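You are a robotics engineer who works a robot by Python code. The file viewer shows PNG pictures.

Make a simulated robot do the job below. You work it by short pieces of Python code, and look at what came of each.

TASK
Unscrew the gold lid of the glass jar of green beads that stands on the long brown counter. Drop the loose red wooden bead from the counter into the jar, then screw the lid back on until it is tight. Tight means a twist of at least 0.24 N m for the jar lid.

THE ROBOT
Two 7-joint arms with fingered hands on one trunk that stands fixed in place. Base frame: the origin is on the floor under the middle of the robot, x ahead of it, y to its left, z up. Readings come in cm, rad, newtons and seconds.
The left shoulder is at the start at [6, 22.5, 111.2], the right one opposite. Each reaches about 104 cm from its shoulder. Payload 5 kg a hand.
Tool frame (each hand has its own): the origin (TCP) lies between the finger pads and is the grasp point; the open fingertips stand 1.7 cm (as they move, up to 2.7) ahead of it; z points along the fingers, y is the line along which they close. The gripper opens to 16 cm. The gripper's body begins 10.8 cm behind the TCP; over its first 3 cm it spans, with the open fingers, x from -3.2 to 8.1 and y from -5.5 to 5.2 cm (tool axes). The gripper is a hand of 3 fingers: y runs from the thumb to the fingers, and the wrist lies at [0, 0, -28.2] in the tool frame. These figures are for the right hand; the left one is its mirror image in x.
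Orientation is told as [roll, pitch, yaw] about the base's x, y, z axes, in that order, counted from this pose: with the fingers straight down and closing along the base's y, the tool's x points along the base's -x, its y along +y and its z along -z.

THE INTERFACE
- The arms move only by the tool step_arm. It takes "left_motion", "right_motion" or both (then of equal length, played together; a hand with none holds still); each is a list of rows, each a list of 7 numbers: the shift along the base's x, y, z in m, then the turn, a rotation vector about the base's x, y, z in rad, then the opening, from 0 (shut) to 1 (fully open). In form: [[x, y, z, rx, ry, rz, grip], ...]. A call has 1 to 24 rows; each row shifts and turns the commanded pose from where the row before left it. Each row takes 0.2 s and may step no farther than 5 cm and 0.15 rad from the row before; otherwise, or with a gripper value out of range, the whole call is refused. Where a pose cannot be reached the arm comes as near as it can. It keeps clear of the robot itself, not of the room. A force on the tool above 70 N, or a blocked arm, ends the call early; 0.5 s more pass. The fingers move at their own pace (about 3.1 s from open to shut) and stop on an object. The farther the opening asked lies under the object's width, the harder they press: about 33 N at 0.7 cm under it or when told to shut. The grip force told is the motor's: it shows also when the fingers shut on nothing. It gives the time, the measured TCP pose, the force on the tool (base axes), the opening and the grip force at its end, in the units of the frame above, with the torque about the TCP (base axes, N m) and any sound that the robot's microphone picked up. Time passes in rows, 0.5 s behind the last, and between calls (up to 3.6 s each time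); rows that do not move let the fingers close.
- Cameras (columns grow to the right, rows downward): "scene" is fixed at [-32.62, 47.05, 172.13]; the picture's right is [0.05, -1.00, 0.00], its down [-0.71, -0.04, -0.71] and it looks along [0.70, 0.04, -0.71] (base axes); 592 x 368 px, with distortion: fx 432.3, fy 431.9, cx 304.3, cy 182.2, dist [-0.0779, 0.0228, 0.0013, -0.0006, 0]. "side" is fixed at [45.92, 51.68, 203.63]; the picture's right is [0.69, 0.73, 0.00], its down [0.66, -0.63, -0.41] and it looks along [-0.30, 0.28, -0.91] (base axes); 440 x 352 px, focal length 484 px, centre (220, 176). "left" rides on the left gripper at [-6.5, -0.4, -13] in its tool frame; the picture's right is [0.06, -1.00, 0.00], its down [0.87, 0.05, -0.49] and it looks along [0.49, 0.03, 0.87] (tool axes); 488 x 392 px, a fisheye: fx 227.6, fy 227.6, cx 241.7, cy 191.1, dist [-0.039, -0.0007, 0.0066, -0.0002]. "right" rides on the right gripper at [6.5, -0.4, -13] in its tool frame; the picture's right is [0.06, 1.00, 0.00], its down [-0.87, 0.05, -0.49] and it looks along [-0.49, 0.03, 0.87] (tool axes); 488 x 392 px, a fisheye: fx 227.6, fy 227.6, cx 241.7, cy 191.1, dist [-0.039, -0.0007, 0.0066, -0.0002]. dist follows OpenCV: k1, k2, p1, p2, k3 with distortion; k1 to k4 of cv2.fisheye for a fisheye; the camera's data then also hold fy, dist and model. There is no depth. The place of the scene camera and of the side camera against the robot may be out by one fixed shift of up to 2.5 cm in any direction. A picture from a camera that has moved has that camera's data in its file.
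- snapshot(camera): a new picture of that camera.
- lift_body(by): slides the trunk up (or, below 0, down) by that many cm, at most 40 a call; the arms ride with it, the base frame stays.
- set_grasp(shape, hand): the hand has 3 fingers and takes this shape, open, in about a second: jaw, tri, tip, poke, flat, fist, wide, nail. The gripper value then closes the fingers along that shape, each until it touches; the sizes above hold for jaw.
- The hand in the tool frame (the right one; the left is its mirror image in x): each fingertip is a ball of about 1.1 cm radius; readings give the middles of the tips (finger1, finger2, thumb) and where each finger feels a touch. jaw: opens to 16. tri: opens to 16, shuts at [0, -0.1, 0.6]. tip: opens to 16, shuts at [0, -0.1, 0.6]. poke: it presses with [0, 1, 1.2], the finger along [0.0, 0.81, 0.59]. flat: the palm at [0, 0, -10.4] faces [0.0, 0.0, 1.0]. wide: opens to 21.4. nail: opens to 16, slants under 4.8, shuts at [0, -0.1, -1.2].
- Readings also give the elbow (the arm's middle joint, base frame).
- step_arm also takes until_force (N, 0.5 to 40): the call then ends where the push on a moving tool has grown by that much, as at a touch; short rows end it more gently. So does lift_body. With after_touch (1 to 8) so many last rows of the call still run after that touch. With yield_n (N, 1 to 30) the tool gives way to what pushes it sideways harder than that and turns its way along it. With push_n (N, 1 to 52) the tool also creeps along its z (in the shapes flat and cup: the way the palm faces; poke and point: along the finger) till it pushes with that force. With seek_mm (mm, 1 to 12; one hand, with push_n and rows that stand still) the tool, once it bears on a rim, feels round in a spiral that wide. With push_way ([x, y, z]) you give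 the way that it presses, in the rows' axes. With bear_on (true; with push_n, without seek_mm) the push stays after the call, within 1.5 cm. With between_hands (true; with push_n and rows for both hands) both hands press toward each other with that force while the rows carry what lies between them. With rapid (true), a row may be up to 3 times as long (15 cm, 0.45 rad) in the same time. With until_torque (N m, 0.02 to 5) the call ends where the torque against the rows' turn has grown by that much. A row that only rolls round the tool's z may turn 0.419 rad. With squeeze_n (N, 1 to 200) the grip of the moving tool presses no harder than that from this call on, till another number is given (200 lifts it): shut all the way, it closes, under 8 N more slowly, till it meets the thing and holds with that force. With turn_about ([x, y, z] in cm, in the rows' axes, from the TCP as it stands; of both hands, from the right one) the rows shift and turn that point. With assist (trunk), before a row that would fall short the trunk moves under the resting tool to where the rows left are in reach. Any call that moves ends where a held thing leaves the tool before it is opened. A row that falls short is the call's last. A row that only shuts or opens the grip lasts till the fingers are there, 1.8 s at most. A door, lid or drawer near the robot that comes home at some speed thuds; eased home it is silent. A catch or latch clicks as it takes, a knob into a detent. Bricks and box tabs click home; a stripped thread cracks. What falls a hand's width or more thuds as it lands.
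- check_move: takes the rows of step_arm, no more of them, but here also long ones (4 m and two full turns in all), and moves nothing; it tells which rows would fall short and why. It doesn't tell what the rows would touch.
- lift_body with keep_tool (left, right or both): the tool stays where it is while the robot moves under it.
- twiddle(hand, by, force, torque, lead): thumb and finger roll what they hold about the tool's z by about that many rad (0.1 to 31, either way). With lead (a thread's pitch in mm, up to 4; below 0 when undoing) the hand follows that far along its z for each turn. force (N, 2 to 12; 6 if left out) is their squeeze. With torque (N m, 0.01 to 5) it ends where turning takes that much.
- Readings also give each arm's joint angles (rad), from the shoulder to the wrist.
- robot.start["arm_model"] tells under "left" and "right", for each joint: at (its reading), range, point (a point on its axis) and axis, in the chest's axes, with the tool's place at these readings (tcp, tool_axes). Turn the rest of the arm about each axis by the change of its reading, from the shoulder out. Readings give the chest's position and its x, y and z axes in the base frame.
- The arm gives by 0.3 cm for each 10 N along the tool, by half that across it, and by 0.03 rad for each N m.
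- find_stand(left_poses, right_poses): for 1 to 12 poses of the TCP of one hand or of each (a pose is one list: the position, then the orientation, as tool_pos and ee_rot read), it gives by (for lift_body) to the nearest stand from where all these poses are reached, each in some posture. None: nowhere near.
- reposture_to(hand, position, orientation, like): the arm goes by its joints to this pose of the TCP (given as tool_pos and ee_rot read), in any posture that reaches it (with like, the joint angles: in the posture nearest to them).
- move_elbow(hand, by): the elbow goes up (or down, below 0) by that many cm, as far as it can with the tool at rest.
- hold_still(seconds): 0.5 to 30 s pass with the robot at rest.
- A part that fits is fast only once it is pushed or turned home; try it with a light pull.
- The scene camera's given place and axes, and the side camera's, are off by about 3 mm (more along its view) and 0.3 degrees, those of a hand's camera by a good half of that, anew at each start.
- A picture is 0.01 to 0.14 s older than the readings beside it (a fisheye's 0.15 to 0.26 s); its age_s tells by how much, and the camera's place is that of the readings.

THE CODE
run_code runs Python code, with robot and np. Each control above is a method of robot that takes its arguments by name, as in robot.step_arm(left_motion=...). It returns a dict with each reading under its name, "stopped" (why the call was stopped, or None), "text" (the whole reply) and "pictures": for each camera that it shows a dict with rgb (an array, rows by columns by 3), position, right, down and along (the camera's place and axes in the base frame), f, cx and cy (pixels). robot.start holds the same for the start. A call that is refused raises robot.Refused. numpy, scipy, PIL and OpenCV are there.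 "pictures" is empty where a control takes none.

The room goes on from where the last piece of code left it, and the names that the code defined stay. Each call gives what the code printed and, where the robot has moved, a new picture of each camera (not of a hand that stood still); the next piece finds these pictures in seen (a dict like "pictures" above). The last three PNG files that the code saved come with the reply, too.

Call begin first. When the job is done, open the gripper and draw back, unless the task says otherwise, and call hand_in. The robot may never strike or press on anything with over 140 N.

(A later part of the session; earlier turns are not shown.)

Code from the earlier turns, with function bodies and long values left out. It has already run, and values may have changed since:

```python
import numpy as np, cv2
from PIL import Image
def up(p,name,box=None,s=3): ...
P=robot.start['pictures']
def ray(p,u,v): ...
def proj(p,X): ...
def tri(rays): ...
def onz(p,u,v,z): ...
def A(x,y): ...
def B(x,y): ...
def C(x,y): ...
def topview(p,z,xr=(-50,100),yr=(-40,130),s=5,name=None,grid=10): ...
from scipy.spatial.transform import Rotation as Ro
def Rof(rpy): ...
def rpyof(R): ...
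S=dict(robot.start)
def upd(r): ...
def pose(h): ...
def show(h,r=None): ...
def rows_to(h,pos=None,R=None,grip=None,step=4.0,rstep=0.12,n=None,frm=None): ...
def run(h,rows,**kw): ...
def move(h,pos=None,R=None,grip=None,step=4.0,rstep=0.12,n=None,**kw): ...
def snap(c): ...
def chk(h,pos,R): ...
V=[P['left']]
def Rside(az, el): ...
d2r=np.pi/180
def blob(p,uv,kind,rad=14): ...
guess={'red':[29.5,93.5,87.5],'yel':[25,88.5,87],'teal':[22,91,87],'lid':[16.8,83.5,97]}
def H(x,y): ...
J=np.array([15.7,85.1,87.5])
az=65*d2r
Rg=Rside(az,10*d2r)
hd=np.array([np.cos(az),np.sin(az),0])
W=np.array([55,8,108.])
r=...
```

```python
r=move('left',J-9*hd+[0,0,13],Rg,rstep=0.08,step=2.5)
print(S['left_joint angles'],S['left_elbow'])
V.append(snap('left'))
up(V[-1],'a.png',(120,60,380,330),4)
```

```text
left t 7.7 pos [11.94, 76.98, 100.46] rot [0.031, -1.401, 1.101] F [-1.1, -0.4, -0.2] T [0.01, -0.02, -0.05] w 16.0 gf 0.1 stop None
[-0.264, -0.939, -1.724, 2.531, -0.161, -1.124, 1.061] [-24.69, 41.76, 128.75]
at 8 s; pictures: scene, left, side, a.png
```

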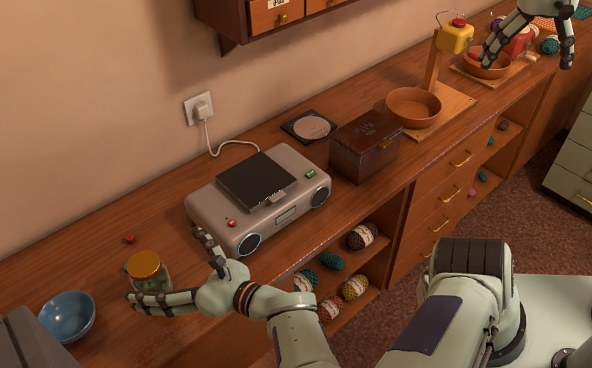

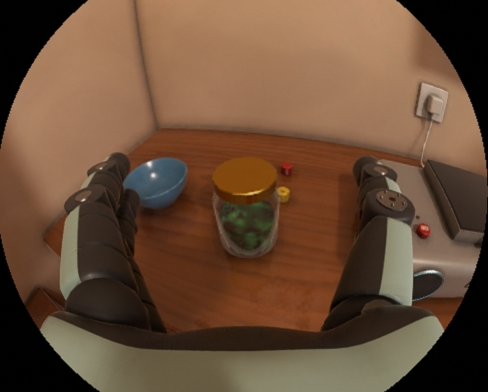

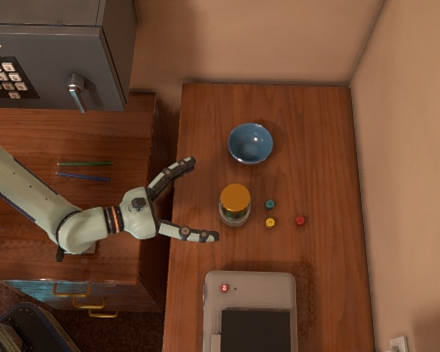

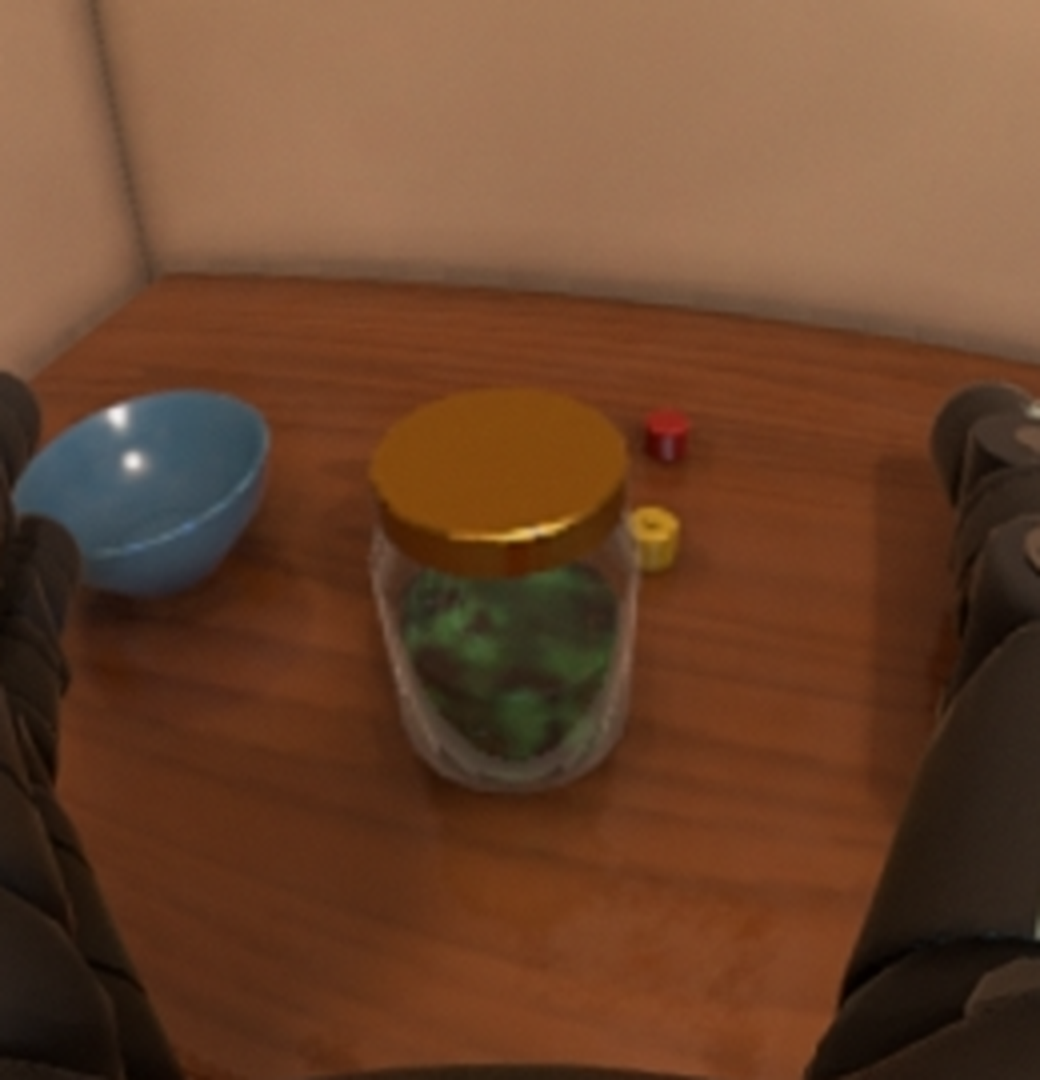

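```python
for q in [(98,27),(128,108),(105,0),(134,42)]:
    print(q,tri([ray(P['scene'],23,306),ray(P['side'],*q)]))
for q in [(98,27),(128,108),(105,0),(134,42)]:
    print(q,tri([ray(V[2],*H(62,474)),ray(P['side'],*q)]))
print(tri([ray(V[2],*H(62,474)),ray(V[3],*H(78,568)),ray(V[0],197,304)]))
from scipy.optimize import least_squares
def circ(c,r,z,n=90):
    t=np.linspace(0,2*np.pi,n,endpoint=False)
    return np.stack([c[0]+r*np.cos(t),c[1]+r*np.sin(t),np.full(n,z)],1)
def draw(p,curves,box,s=6,name=None):
    im=Image.fromarray(p['rgb']).crop(box); im=np.array(im.resize((im.width*s,im.height*s),Image.BICUBIC))
    for c in curves:
        for u,v in proj(p,c):
            cv2.circle(im,(int((u-box[0]+.5)*s),int((v-box[1]+.5)*s)),1,(0,255,255),-1)
    if name: Image.fromarray(im).save(name)
    return im
def lid_edge(p,c0,rad=45):
    # sub-pixel outline of the gold region (top+side): use "goldness"
    im=cv2.GaussianBlur(p['rgb'].astype(np.float32),(0,0),0.6)
    c,m=blob(p,c0,'lid',rad)
    return c,m
ims=[]
for p in V:
    c=proj(p,[15.7,85.1,91])[0]; b=(int(c[0]-50),int(c[1]-55),int(c[0]+50),int(c[1]+55))
    ims.append(draw(p,[circ((15.7,85.1),3.45,94.7,40),circ((15.7,85.1),3.45,93.3,40),circ((15.7,85.1),3.9,83.7,40)],b,4))
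ims.append(ims[0]*0)
Image.fromarray(np.vstack([np.hstack(ims[:3]),np.hstack(ims[3:6])])).save('a.png')
```

```text
(98, 27) (array([-13.40234056,  76.72404479, 133.86585346]), [0.49, 0.49])
(128, 108) (array([ -6.87048655,  78.51493474, 122.4014416 ]), [5.47, 5.47])
(105, 0) (array([-14.18419242,  78.18139901, 135.86717079]), [2.91, 2.91])
(134, 42) (array([-10.47258542,  81.43882005, 128.04675177]), [0.73, 0.73])
(98, 27) (array([-55.27402589,  90.76026023,  83.04938572]), [4.78, 4.78])
(128, 108) (array([-11.63535849,  77.29875212, 108.90719463]), [0.3, 0.3])
(105, 0) (array([-56.90008327,  93.91265621,  85.34294433]), [8.8, 8.8])
(134, 42) (array([-28.46953797,  86.4114956 , 101.23867872]), [6.17, 6.17])
(array([-20.02683068,  79.48254307, 103.39975739]), [0.23, 0.08, 0.25])
at 8 s; pictures: a.png
```

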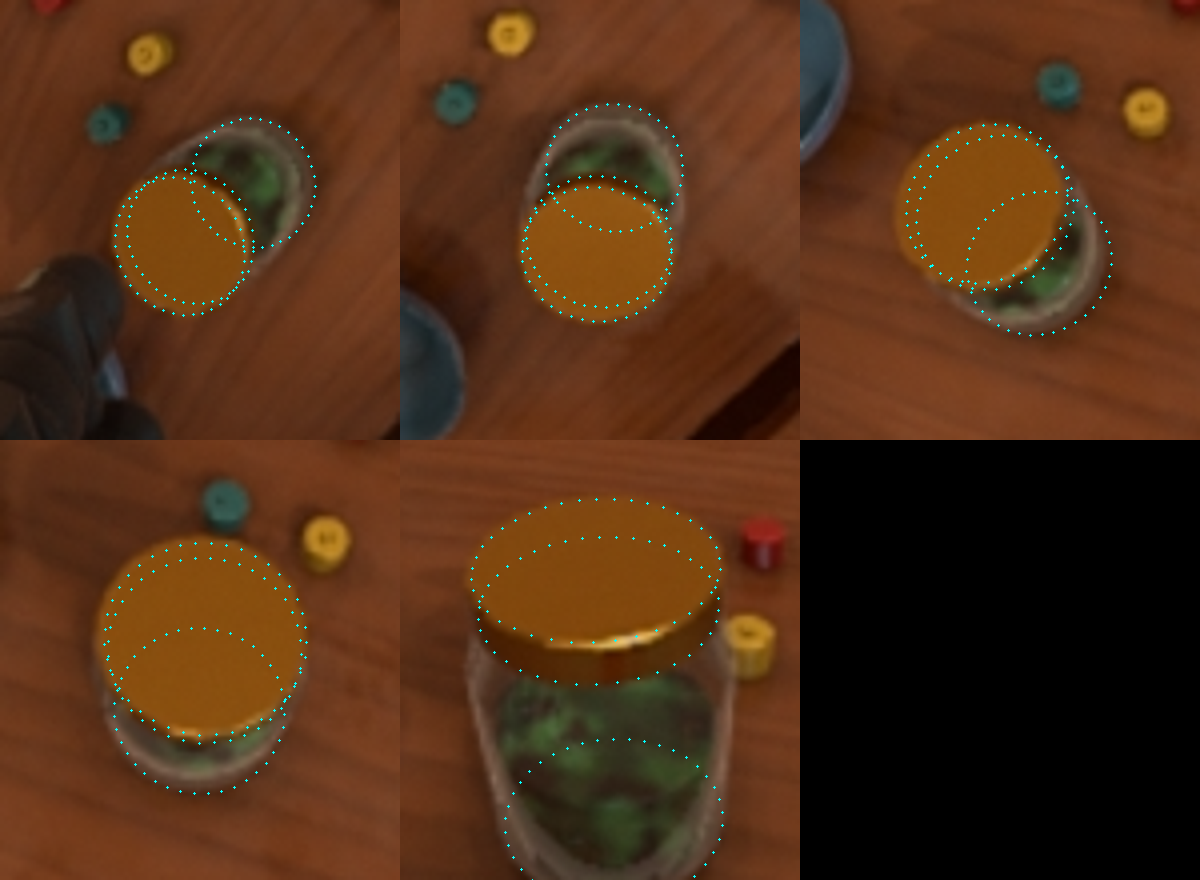

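```python
AM=robot.start['arm_model']
def fk(h,q=None):
    m=AM[h]; q=np.array(S[h+'_joint angles'] if q is None else q)
    T=np.eye(4); pts=[]
    for i in range(7):
        p=np.array(m['point'][i]);a=np.array(m['axis'][i]);a=a/np.linalg.norm(a)
        pts.append((T@np.r_[p,1])[:3])
        R=Ro.from_rotvec(a*(q[i]-m['at'][i])).as_matrix(); Ti=np.eye(4);Ti[:3,:3]=R;Ti[:3,3]=p-R@p
        T=T@Ti
    pts.append((T@np.r_[m['tcp'],1])[:3])
    return np.array(pts)+np.array(S['chest position']),T[:3,:3]@np.array(m['tool_axes']).T
def safe_d(p): return float(np.array([.728,-.686])@(np.array(p)[:2]-[-13.4,76.7]))
def arm(h='left'):
    print('  q',S[h+'_joint angles'],'elbow',S[h+'_elbow'],'safe_d',round(safe_d(S[h+'_elbow']),1),'chest',S['chest position'])
print(fk('left')[0].round(1))
r=upd(robot.move_elbow(hand='left',by=8)); show('left'); arm()
```

```text
[[  6.   16.6  95.1]
 [  6.   22.4 111.2]
 [ -3.4  27.2 117. ]
 [-24.6  41.9 128.8]
 [-17.5  47.6 121.1]
 [  0.2  51.7 105.3]
 [  3.2  58.  104.2]
 [ 12.1  76.9 100.6]]
left t 9.5 pos [11.96, 76.99, 100.44] rot [0.026, -1.399, 1.106] F [0.1, -0.2, -0.9] T [0.01, 0.02, 0.01] w 16.0 gf 0.2 stop None
  q [-0.419, -0.588, -2.021, 2.531, -0.208, -1.375, 1.548] elbow [-14.24, 45.8, 137.4] safe_d 20.6 chest [0.06, -0.07, 111.16]
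at 9 s; pictures: scene, side
```

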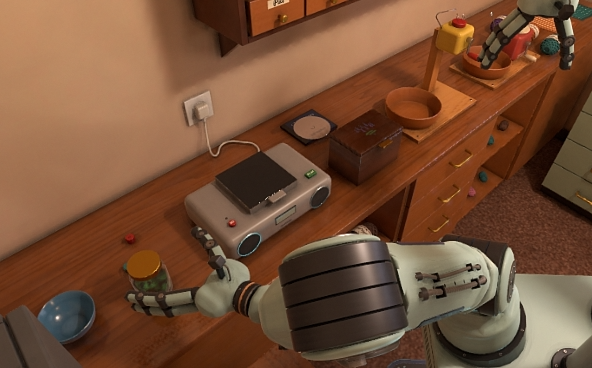

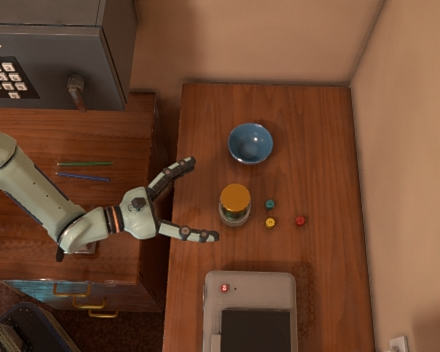

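```python
r=move('left',J-7*hd+[0,0,8],Rg,grip=0.82,step=1.5); arm()
r=move('left',J-5*hd+[0,0,3],Rg,step=1.5,until_force=6); arm()
V.append(snap('left'))
p=V[-1]
draw(p,[circ((15.7,85.1),3.5,94.7,60),circ((15.7,85.1),3.5,93.3,60),circ((15.7,85.1),3.9,83.7,60)],(140,20,350,260),4,'a.png');
```

```text
left t 10.7 pos [12.73, 78.74, 95.68] rot [0.004, -1.396, 1.127] F [0.4, 0.6, 0.0] T [-0.01, 0.03, 0.0] w 13.21 gf 0.1 stop None
  q [-0.571, -0.749, -2.135, 2.447, -0.206, -1.395, 1.44] elbow [-16.66, 49.45, 131.4] safe_d 16.3 chest [-0.04, -0.03, 111.34]
left t 13.3 pos [13.62, 80.68, 90.44] rot [-0.002, -1.398, 1.144] F [-0.3, 0.3, -1.3] T [0.01, 0.02, -0.01] w 13.06 gf 0.1 stop None
  q [-0.691, -0.892, -2.218, 2.347, -0.208, -1.421, 1.372] elbow [-17.17, 52.59, 125.09] safe_d 13.8 chest [0.06, 0.11, 111.19]
at 13 s; pictures: scene, left, side, a.png
```

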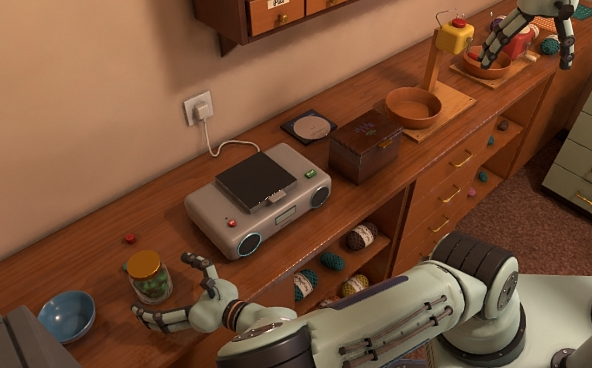

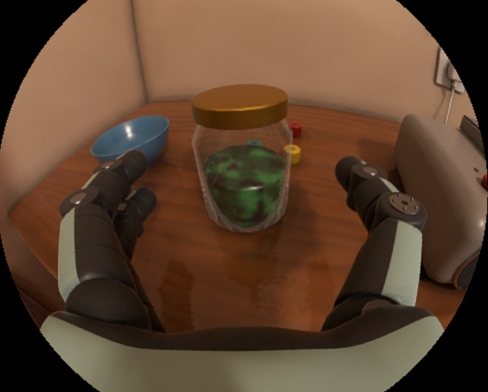

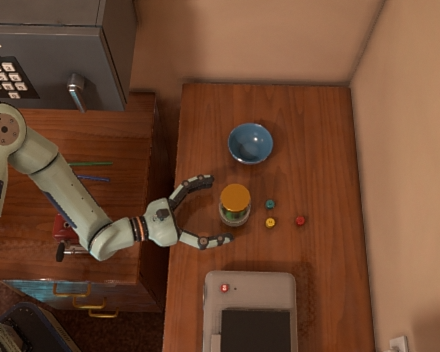

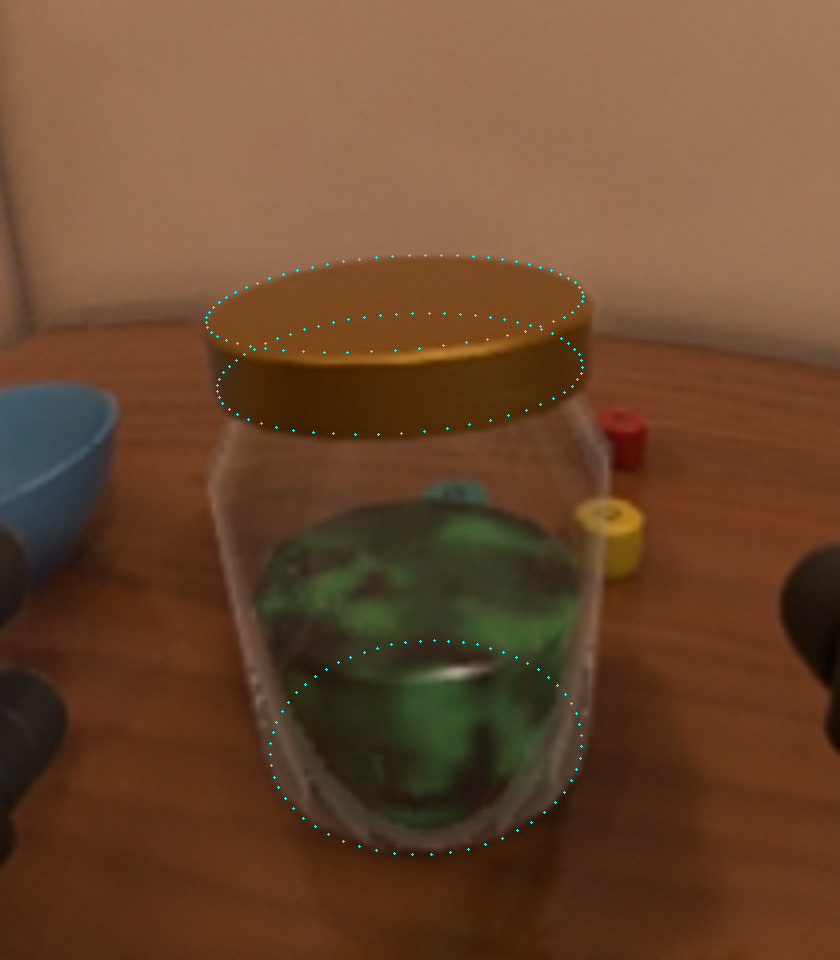

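```python
r=upd(robot.move_elbow(hand='left',by=6)); show('left'); arm()
J=np.array([15.7,85.05,87.6])
r=move('left',J-0.3*hd,Rg,step=1.0,until_force=5); arm()
print(S['left_fingertips'])
V.append(snap('left'))
p=V[-1]
draw(p,[circ((15.7,85.05),3.57,94.65,60),circ((15.7,85.05),3.57,93.3,60),circ((15.7,85.05),3.9,83.7,60)],(100,0,390,290),3,'a.png');
```

```text
left t 14.6 pos [13.63, 80.68, 90.49] rot [-0.003, -1.396, 1.143] F [0.0, 0.0, 0.8] T [-0.03, -0.06, -0.01] w 13.06 gf 0.0 stop None
  q [-0.923, -0.73, -2.513, 2.346, -0.127, -1.611, 1.669] elbow [-9.66, 55.06, 128.79] safe_d 17.6 chest [0.02, 0.05, 111.3]
left t 17.3 pos [15.52, 84.67, 87.58] rot [0.001, -1.395, 1.131] F [-0.2, 0.6, 1.0] T [0.01, 0.01, -0.04] w 13.06 gf 0.1 stop None
  q [-0.888, -0.881, -2.372, 2.194, -0.185, -1.433, 1.489] elbow [-12.47, 56.03, 123.88] safe_d 14.9 chest [0.04, 0.04, 111.26]
[[-1.56, 7.65, 0.7], [1.49, 7.6, 0.7], [-0.01, -7.65, 0.53]]
at 17 s; pictures: scene, left, side, a.png
```

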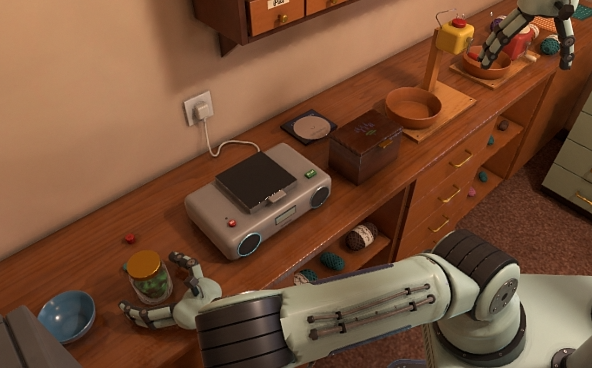

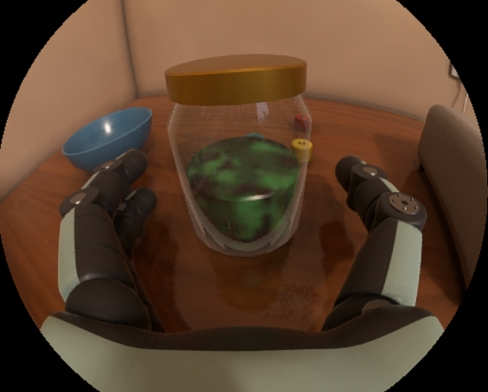

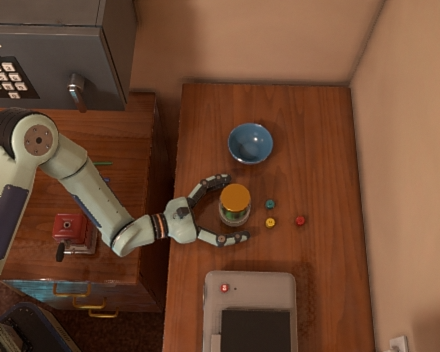

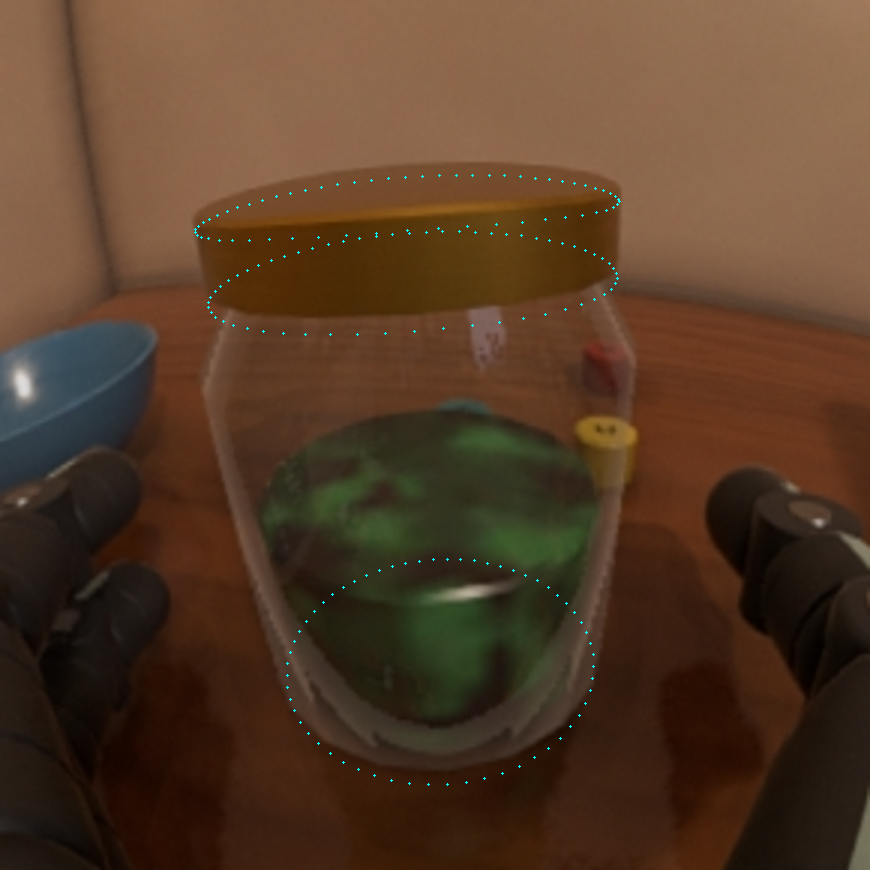

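```python
Z=lambda g,n=1:[[0,0,0,0,0,0,g] for _ in range(n)]
r=run('left',Z(0.6,2)); show('left'); print(S['left_fingertips'])
r=run('left',Z(0.3,4),squeeze_n=8); show('left'); print(r['text'])
V.append(snap('left'))
up(V[-1],'a.png',(100,0,390,290),3)
```

```text
left t 18.9 pos [15.52, 84.69, 87.55] rot [0.001, -1.395, 1.131] F [0.0, 0.0, -0.2] T [0.04, -0.02, 0.0] w 9.59 gf 0.2 stop None
[[-1.55, 5.83, 0.56], [1.53, 5.69, 0.55], [-0.05, -6.0, 0.51]]
left t 20.7 pos [15.53, 84.71, 87.55] rot [0.001, -1.395, 1.131] F [0.7, 0.5, -0.7] T [0.01, 0.04, -0.01] w 7.33 gf 8.4 stop None
time: 20.7
left_tool_pos: [15.53, 84.71, 87.55]
left_ee_rot: [0.001, -1.395, 1.131]
left_ft_force: [0.7, 0.5, -0.7]
left_mean force: [-0.31, 0.34, 0.02]
left_torque: [0.01, 0.04, -0.01]
left_gripper_width: 7.33
left_finger_force: 8.4
left_shape: jaw
left_fingertips: [[-1.43, 4.69, 0.53], [1.57, 4.73, 0.56], [-0.06, -4.85, 0.44]]
left_touch: [[-1.46, 3.86, 0.55], [1.53, 3.92, 0.67], [-0.03, -3.9, 0.38]]
left_joint angles: [-0.89, -0.88, -2.372, 2.192, -0.185, -1.431, 1.489]
left_elbow: [-12.38, 56.06, 123.79]
right_tool_pos: [53.06, 3.58, 124.48]
right_ee_rot: [0.002, 0.0, -0.004]
right_ft_force: [0.5, -0.3, 0.0]
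right_mean force: [0.19, 0.04, -0.04]
right_torque: [0.02, -0.01, 0.01]
right_gripper_width: 16.0
right_finger_force: 0.0
right_shape: jaw
right_fingertips: [[1.47, 9.03, 0.71], [-1.53, 8.95, 0.7], [0.05, -9.21, 0.52]]
right_joint angles: [-0.656, 0.583, 0.052, 1.134, -0.972, 2.03, -1.534]
right_elbow: [25.49, -18.36, 145.85]
left joints allow a turn about the tool's z of: [4.538, -2.443]
trunk travel left (down, up): [-50.0, 9.0]
chest position: [0.03, 0.06, 111.26]
chest axes: [[1.0, -0.0001, 0.0], [0.0001, 1.0, -0.0002], [0.0, 0.0002, 1.0]]
at 21 s; pictures: scene, left, side, a.png
```

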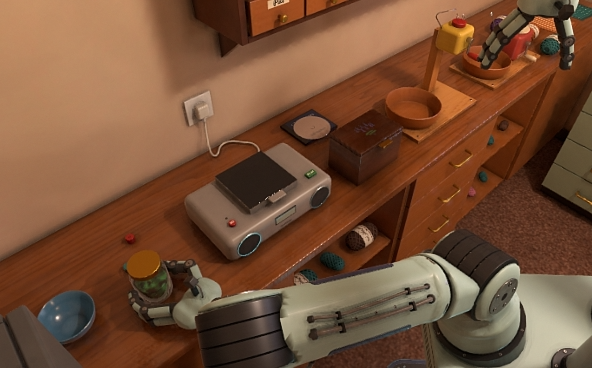

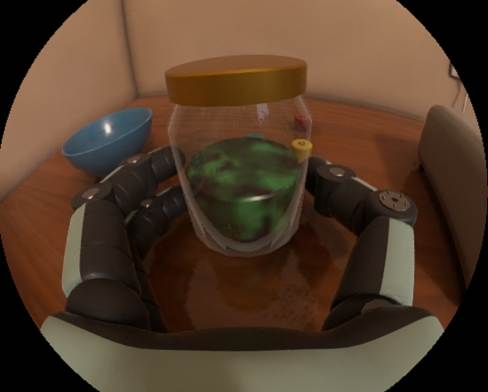

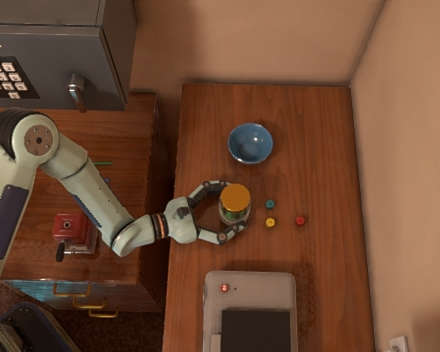

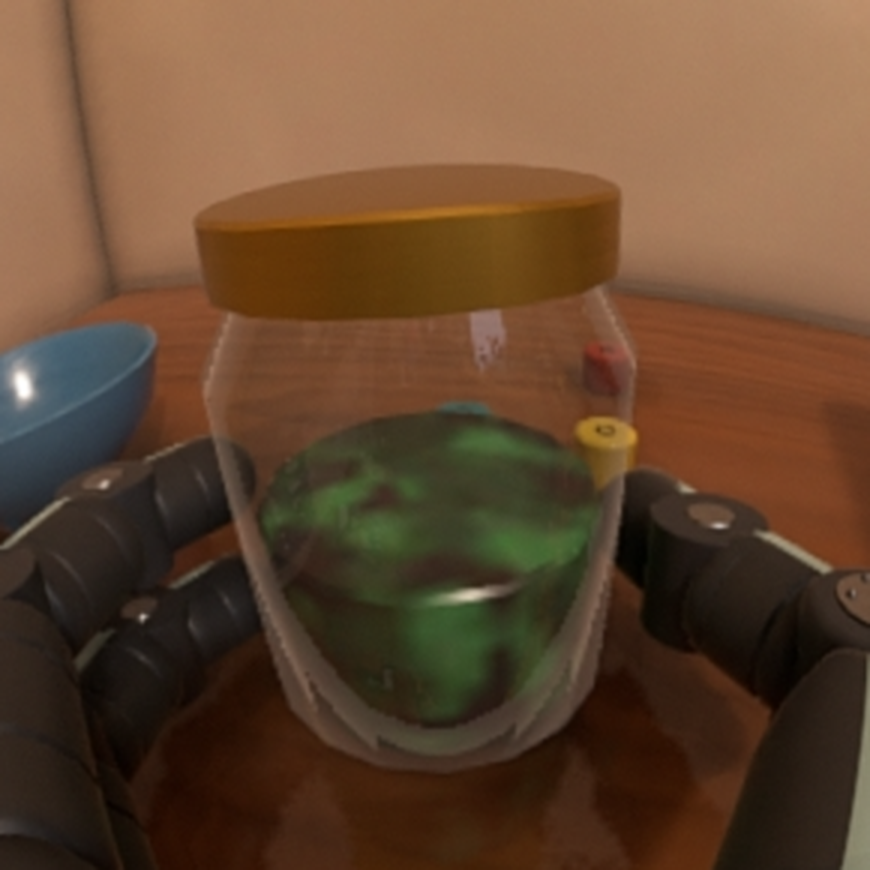

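```python
r=run('left',Z(0.3,4),squeeze_n=35); show('left'); print(S['left_fingertips'],S['left_touch'],S['left_mean force'])
HOME=pose('left')
g0=snap('left')
r=run('left',[[0,0,0.004,0,0,0,0.3]]*5+Z(0.3,4)); show('left'); print(S['left_fingertips'],S['left_touch'],S['left_mean force']); arm()
g1=snap('left')
Image.fromarray(np.hstack([g0['rgb'][:290,100:390],g1['rgb'][:290,100:390]])).resize((1160,580),Image.LANCZOS).save('a.png')
```

```text
left t 21.6 pos [15.56, 84.71, 87.55] rot [0.004, -1.395, 1.127] F [1.3, -0.1, -0.6] T [-0.02, 0.08, 0.03] w 7.11 gf 33.1 stop None
[[-1.49, 4.55, 0.62], [1.52, 4.58, 0.6], [0.06, -4.72, 0.51]] [[-1.39, 3.91, 0.49], [1.5, 3.88, 0.68], [0.03, -3.89, 0.38]] [0.43, 0.82, 0.1]
left t 23.5 pos [15.6, 84.57, 89.44] rot [0.001, -1.395, 1.13] F [0.0, -0.3, -3.0] T [0.0, 0.02, -0.01] w 6.96 gf 33.2 stop None
[[-1.49, 4.48, 0.57], [1.52, 4.58, 0.6], [0.03, -4.69, 0.4]] [[-1.31, 3.92, 0.4], [1.5, 3.9, 0.73], [0.06, -3.81, 0.39]] [-0.02, 0.07, -3.32]
  q [-0.791, -0.895, -2.239, 2.222, -0.194, -1.349, 1.384] elbow [-14.89, 54.37, 124.34] safe_d 14.2 chest [-0.07, 0.0, 111.04]
at 24 s; pictures: scene, left, side, a.png
```

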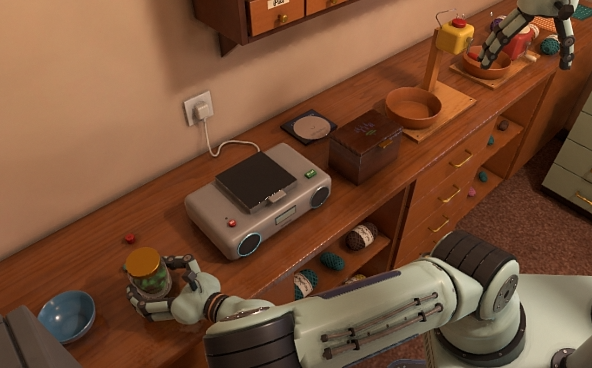

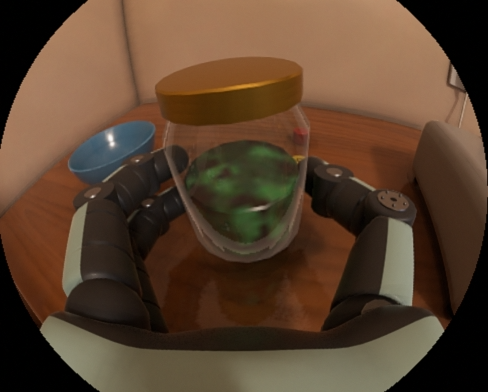

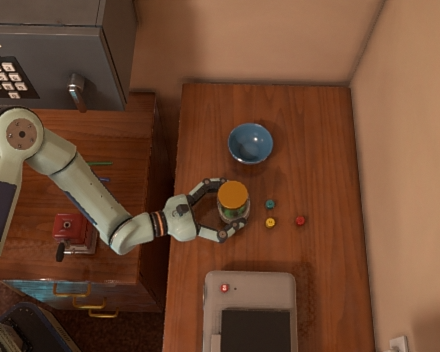

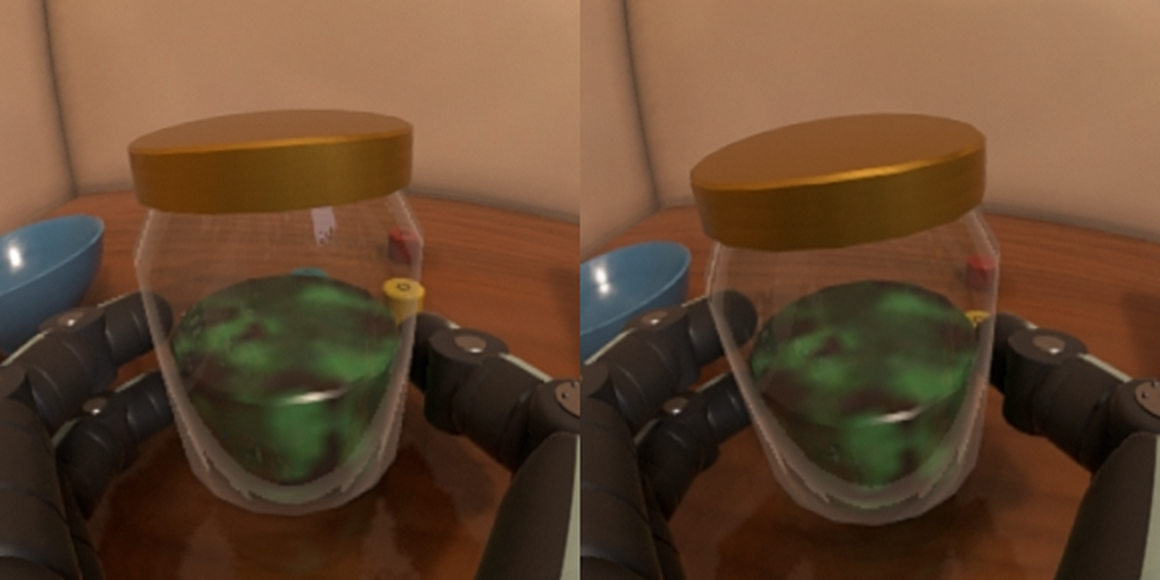

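```python
r=upd(robot.hold_still(seconds=2)); print(S['left_fingertips'],S['left_touch'],S['left_mean force'])
g2=snap('left')
Image.fromarray(np.hstack([g1['rgb'][:290,100:390],g2['rgb'][:290,100:390]])).resize((1160,580),Image.LANCZOS).save('a.png')
sc=snap('scene')
# scene offset from known points
def fixcam(p,pairs):
    def f(d):
        q=dict(p);q['position']=p['position']+d
        return np.concatenate([proj(q,X)[0]-uv for X,uv in pairs])
    s=least_squares(f,np.zeros(3)); print(s.x,np.abs(s.fun).max()); return s.x
dscene=fixcam(P['scene'],[([29.35,95.8,85.0],A(520,355)),([15.7,85.05,94.8],A(577,457)),([29.46,68.6,92.6],A(928,291))])
dside=fixcam(P['side'],[([29.35,95.8,85.0],B(601,603)),([15.7,85.05,94.8],B(345,510)),([29.46,68.6,92.6],B(297,871)),([24.34,89.8,85.0],B(481,610))])
def cor(p,d):
    q=dict(p);q['position']=p['position']+d;return q
topview(cor(sc,dscene),83.8,xr=(20,110),yr=(-20,85),s=10,name='b.png',grid=5);
up(sc,'c.png',(200,60,520,280),4)
```

```text
[[-1.49, 4.48, 0.57], [1.52, 4.58, 0.6], [0.03, -4.69, 0.4]] [[-1.31, 3.83, 0.59], [1.47, 3.96, 0.64], [0.03, -3.76, 0.38]] [0.18, 0.13, -3.17]
[-1.81400959  1.23344115 -0.62299504] 0.8449177478418619
[-1.31098277  1.19073817  0.67779987] 1.1166916585624733
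at 26 s; pictures: scene, side, a.png, b.png, c.png
```

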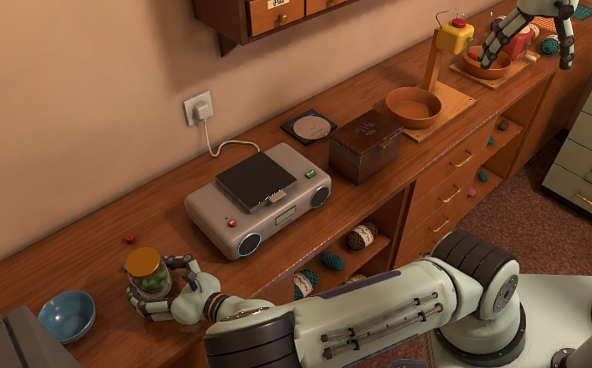

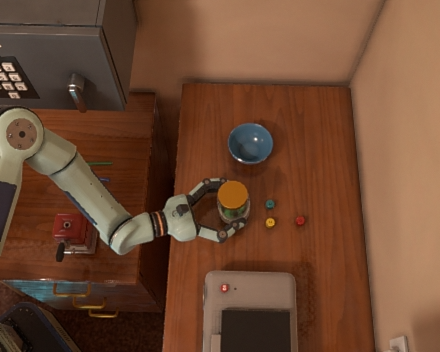

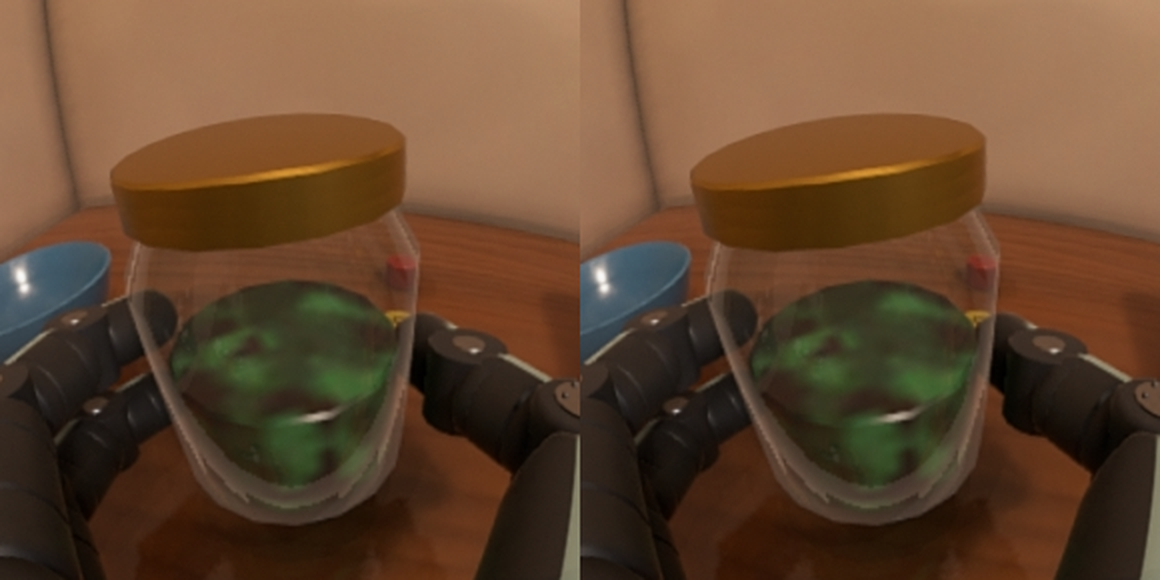

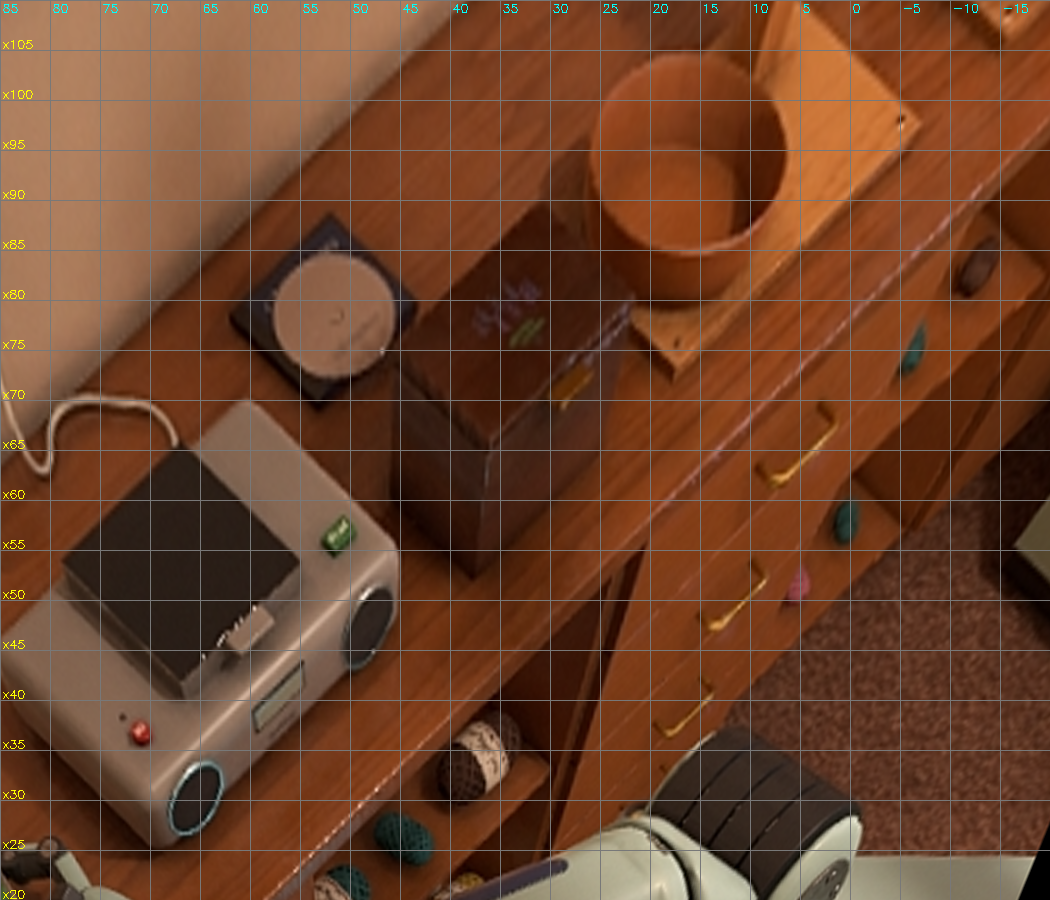

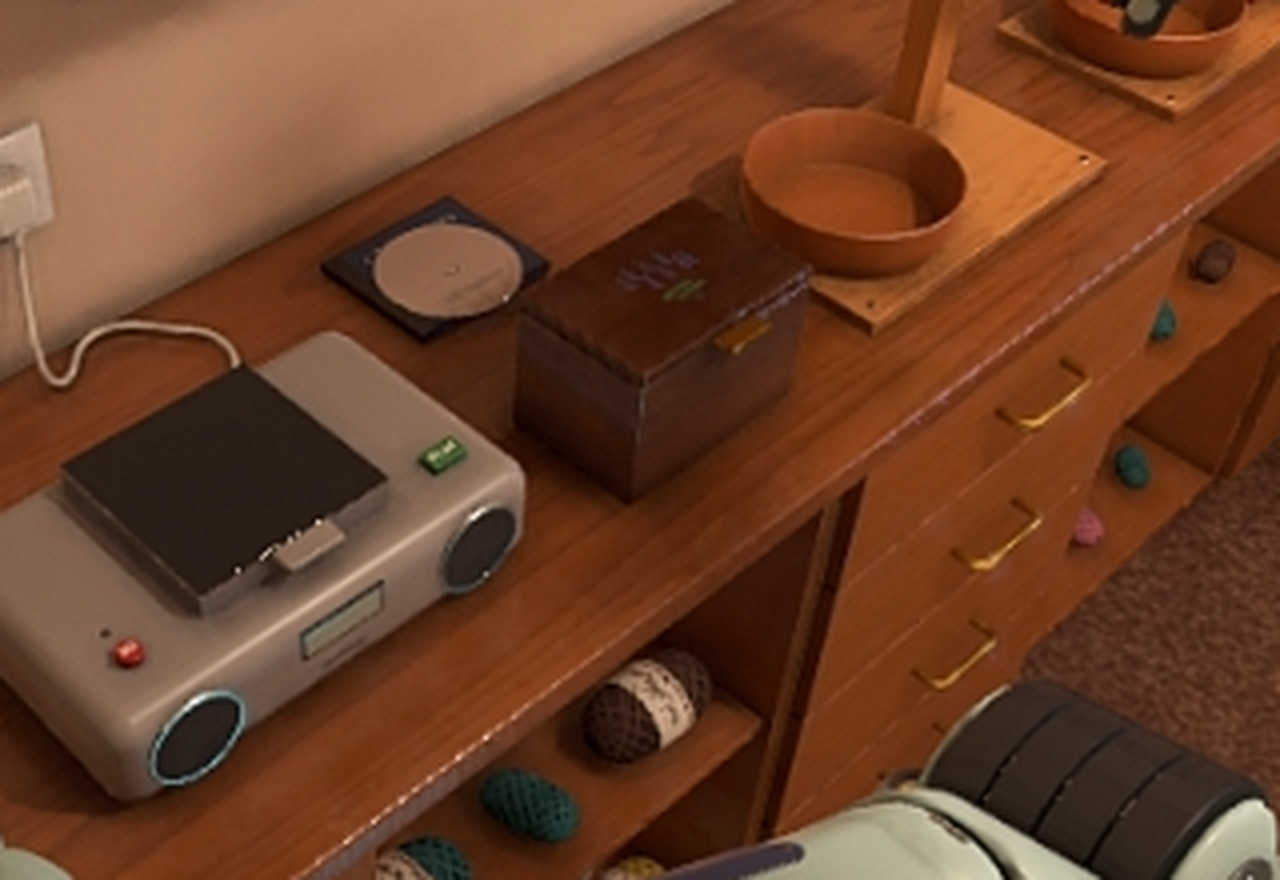

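```python
scn=cor(sc,dscene)
print('yellow',tri([ray(scn,455,36),ray(P['right'],241,308)]))
print('box top corners',tri([ray(scn,200+645/4,60+382/4),ray(P['right'],345,185)]),tri([ray(scn,200+645/4,60+382/4),ray(P['right'],392,127)]))
VR=[P['right']]
r=move('right',[50,18,116],Rof([0,0,0.5]),step=2.5); print(S['right_joint angles'],S['right_elbow'])
VR.append(snap('right')); up(VR[-1],'a.png',None,2)
r=move('right',[58,2,110],Rof([0,0,0.8]),step=2.5); print(S['right_joint angles'],S['right_elbow'])
VR.append(snap('right')); up(VR[-1],'b.png',None,2)
```

```text
yellow (array([ 97.99571511,   6.03374867, 107.28021445]), [0.45, 0.45])
box top corners (array([73.92528819, 35.98182256, 78.24300077]), [1.98, 1.98]) (array([52.16614024, 37.32668628, 94.91432799]), [0.25, 0.25])
right t 27.4 pos [50.0, 17.86, 116.03] rot [-0.007, 0.005, 0.504] F [0.6, -0.9, 0.9] T [0.0, 0.01, 0.01] w 16.01 gf 0.1 stop None
[-0.747, 0.803, 0.185, 1.112, -0.939, 1.85, -1.698] [28.64, -10.32, 142.43]
right t 29.6 pos [58.12, 2.09, 110.09] rot [0.009, -0.002, 0.801] F [-0.7, 0.0, 0.8] T [-0.05, 0.03, -0.01] w 16.01 gf 0.0 stop None
[-0.421, 0.672, 0.213, 1.367, -0.899, 1.606, -2.105] [31.22, -21.0, 142.54]
at 30 s; pictures: scene, right, side, a.png, b.png
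```

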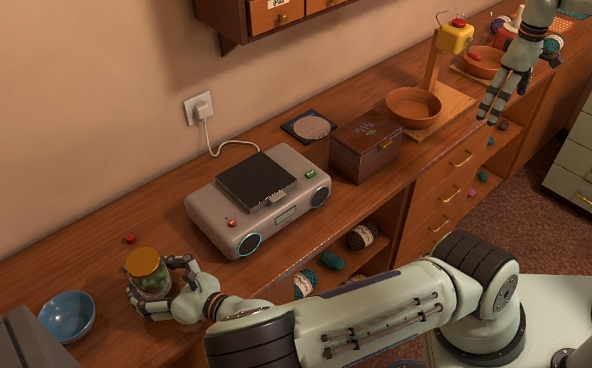

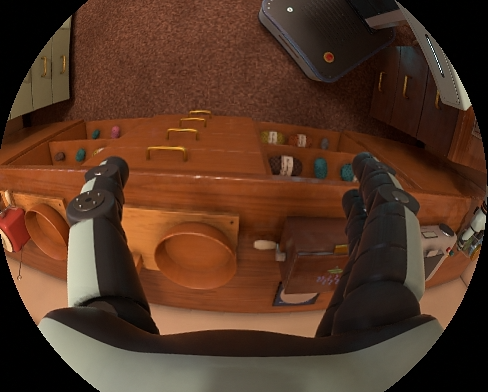

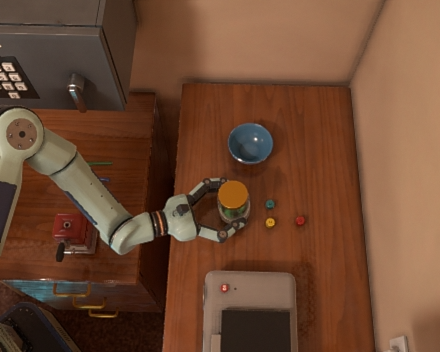

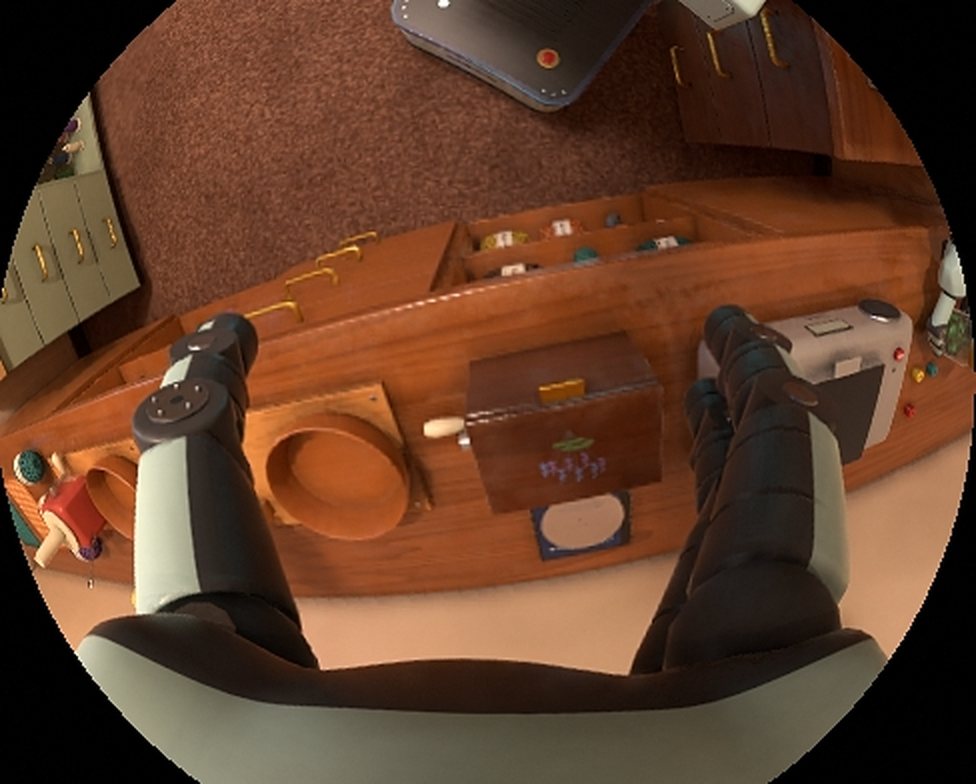

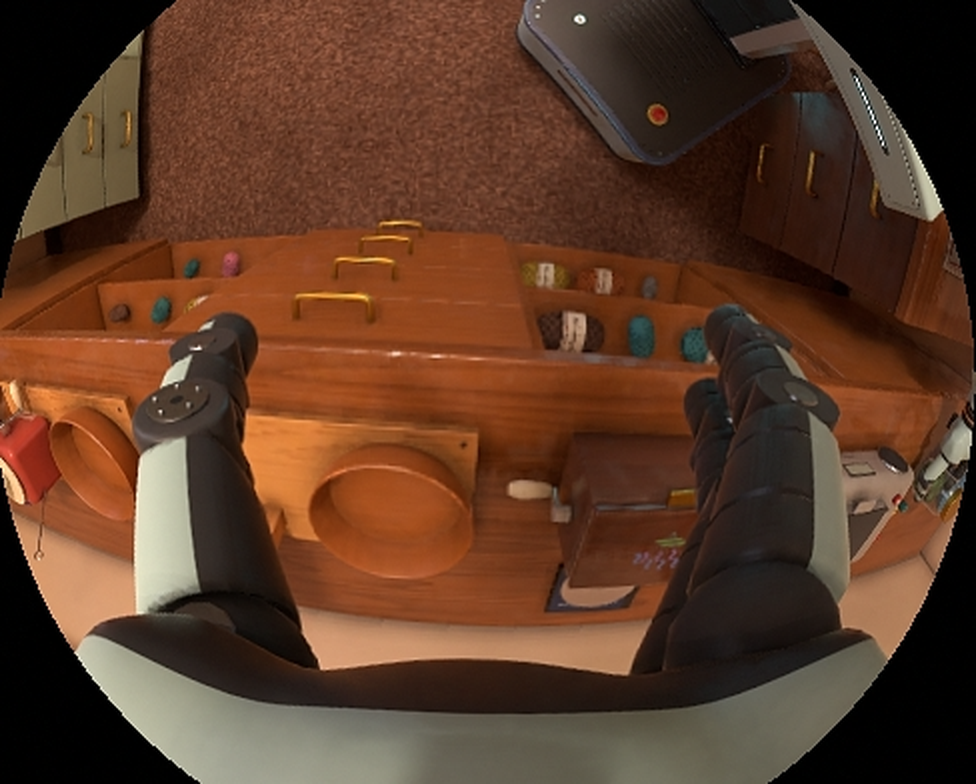

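```python
nn=np.array([.686,.728,0]); tt=np.array([.728,-.686,0])
def T2(a,b,c=None):
    rs=[ray(VR[1],*H(*a)),ray(VR[2],*H(*b))]
    if c: rs.append(ray(scn,200+c[0]/4-.375,60+c[1]/4-.375))
    X,e=tri(rs); return X.round(1),'n %.1f t %.1f'%(X@nn,X@tt),e
print('screw',T2((373,399),(464,445),(872,303)))
print('board corner top',T2((384,382),(477,429),(873,322)))
print('box RF bottom',T2((470,362),(573,433),(794,388)))
print('box RF top',T2((466,418),(598,508),(810,270)))
print('crank end',T2((424,430),(507,490)))
for p,qs in [(VR[1],[(300,333),(430,299),(600,263),(800,238)]),(VR[2],[(280,347),(400,356),(600,365)])]:
    print([(onz(p,*H(*q),83.8)@nn).round(1) for q in qs],[(onz(p,*H(*q),83.8)@tt).round(1) for q in qs])
topview(VR[1],83.8,xr=(35,95),yr=(-10,55),s=14,name='a.png',grid=5);topview(VR[2],83.8,xr=(35,95),yr=(-10,55),s=14,name='b.png',grid=5);
```

```text
screw (array([73.8, 17.7, 85.5]), 'n 63.5 t 41.5', [0.03, 0.01, 0.03])
board corner top (array([71.8, 17.8, 84.7]), 'n 62.2 t 40.1', [0.3, 0.25, 0.34])
box RF bottom (array([64.5, 24.8, 84.4]), 'n 62.3 t 29.9', [0.21, 0.16, 0.07])
box RF top (array([64.4, 25.1, 95.5]), 'n 62.5 t 29.6', [0.28, 0.04, 0.25])
crank end (array([73.5, 24.5, 86.9]), 'n 68.2 t 36.7', [0.14, 0.14])
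[np.float64(54.0), np.float64(54.3), np.float64(54.5), np.float64(55.3)] [np.float64(47.8), np.float64(31.9), np.float64(13.7), np.float64(-12.7)]
[np.float64(53.7), np.float64(54.4), np.float64(54.5)] [np.float64(60.7), np.float64(48.0), np.float64(28.3)]
at 30 s; pictures: a.png, b.png
```

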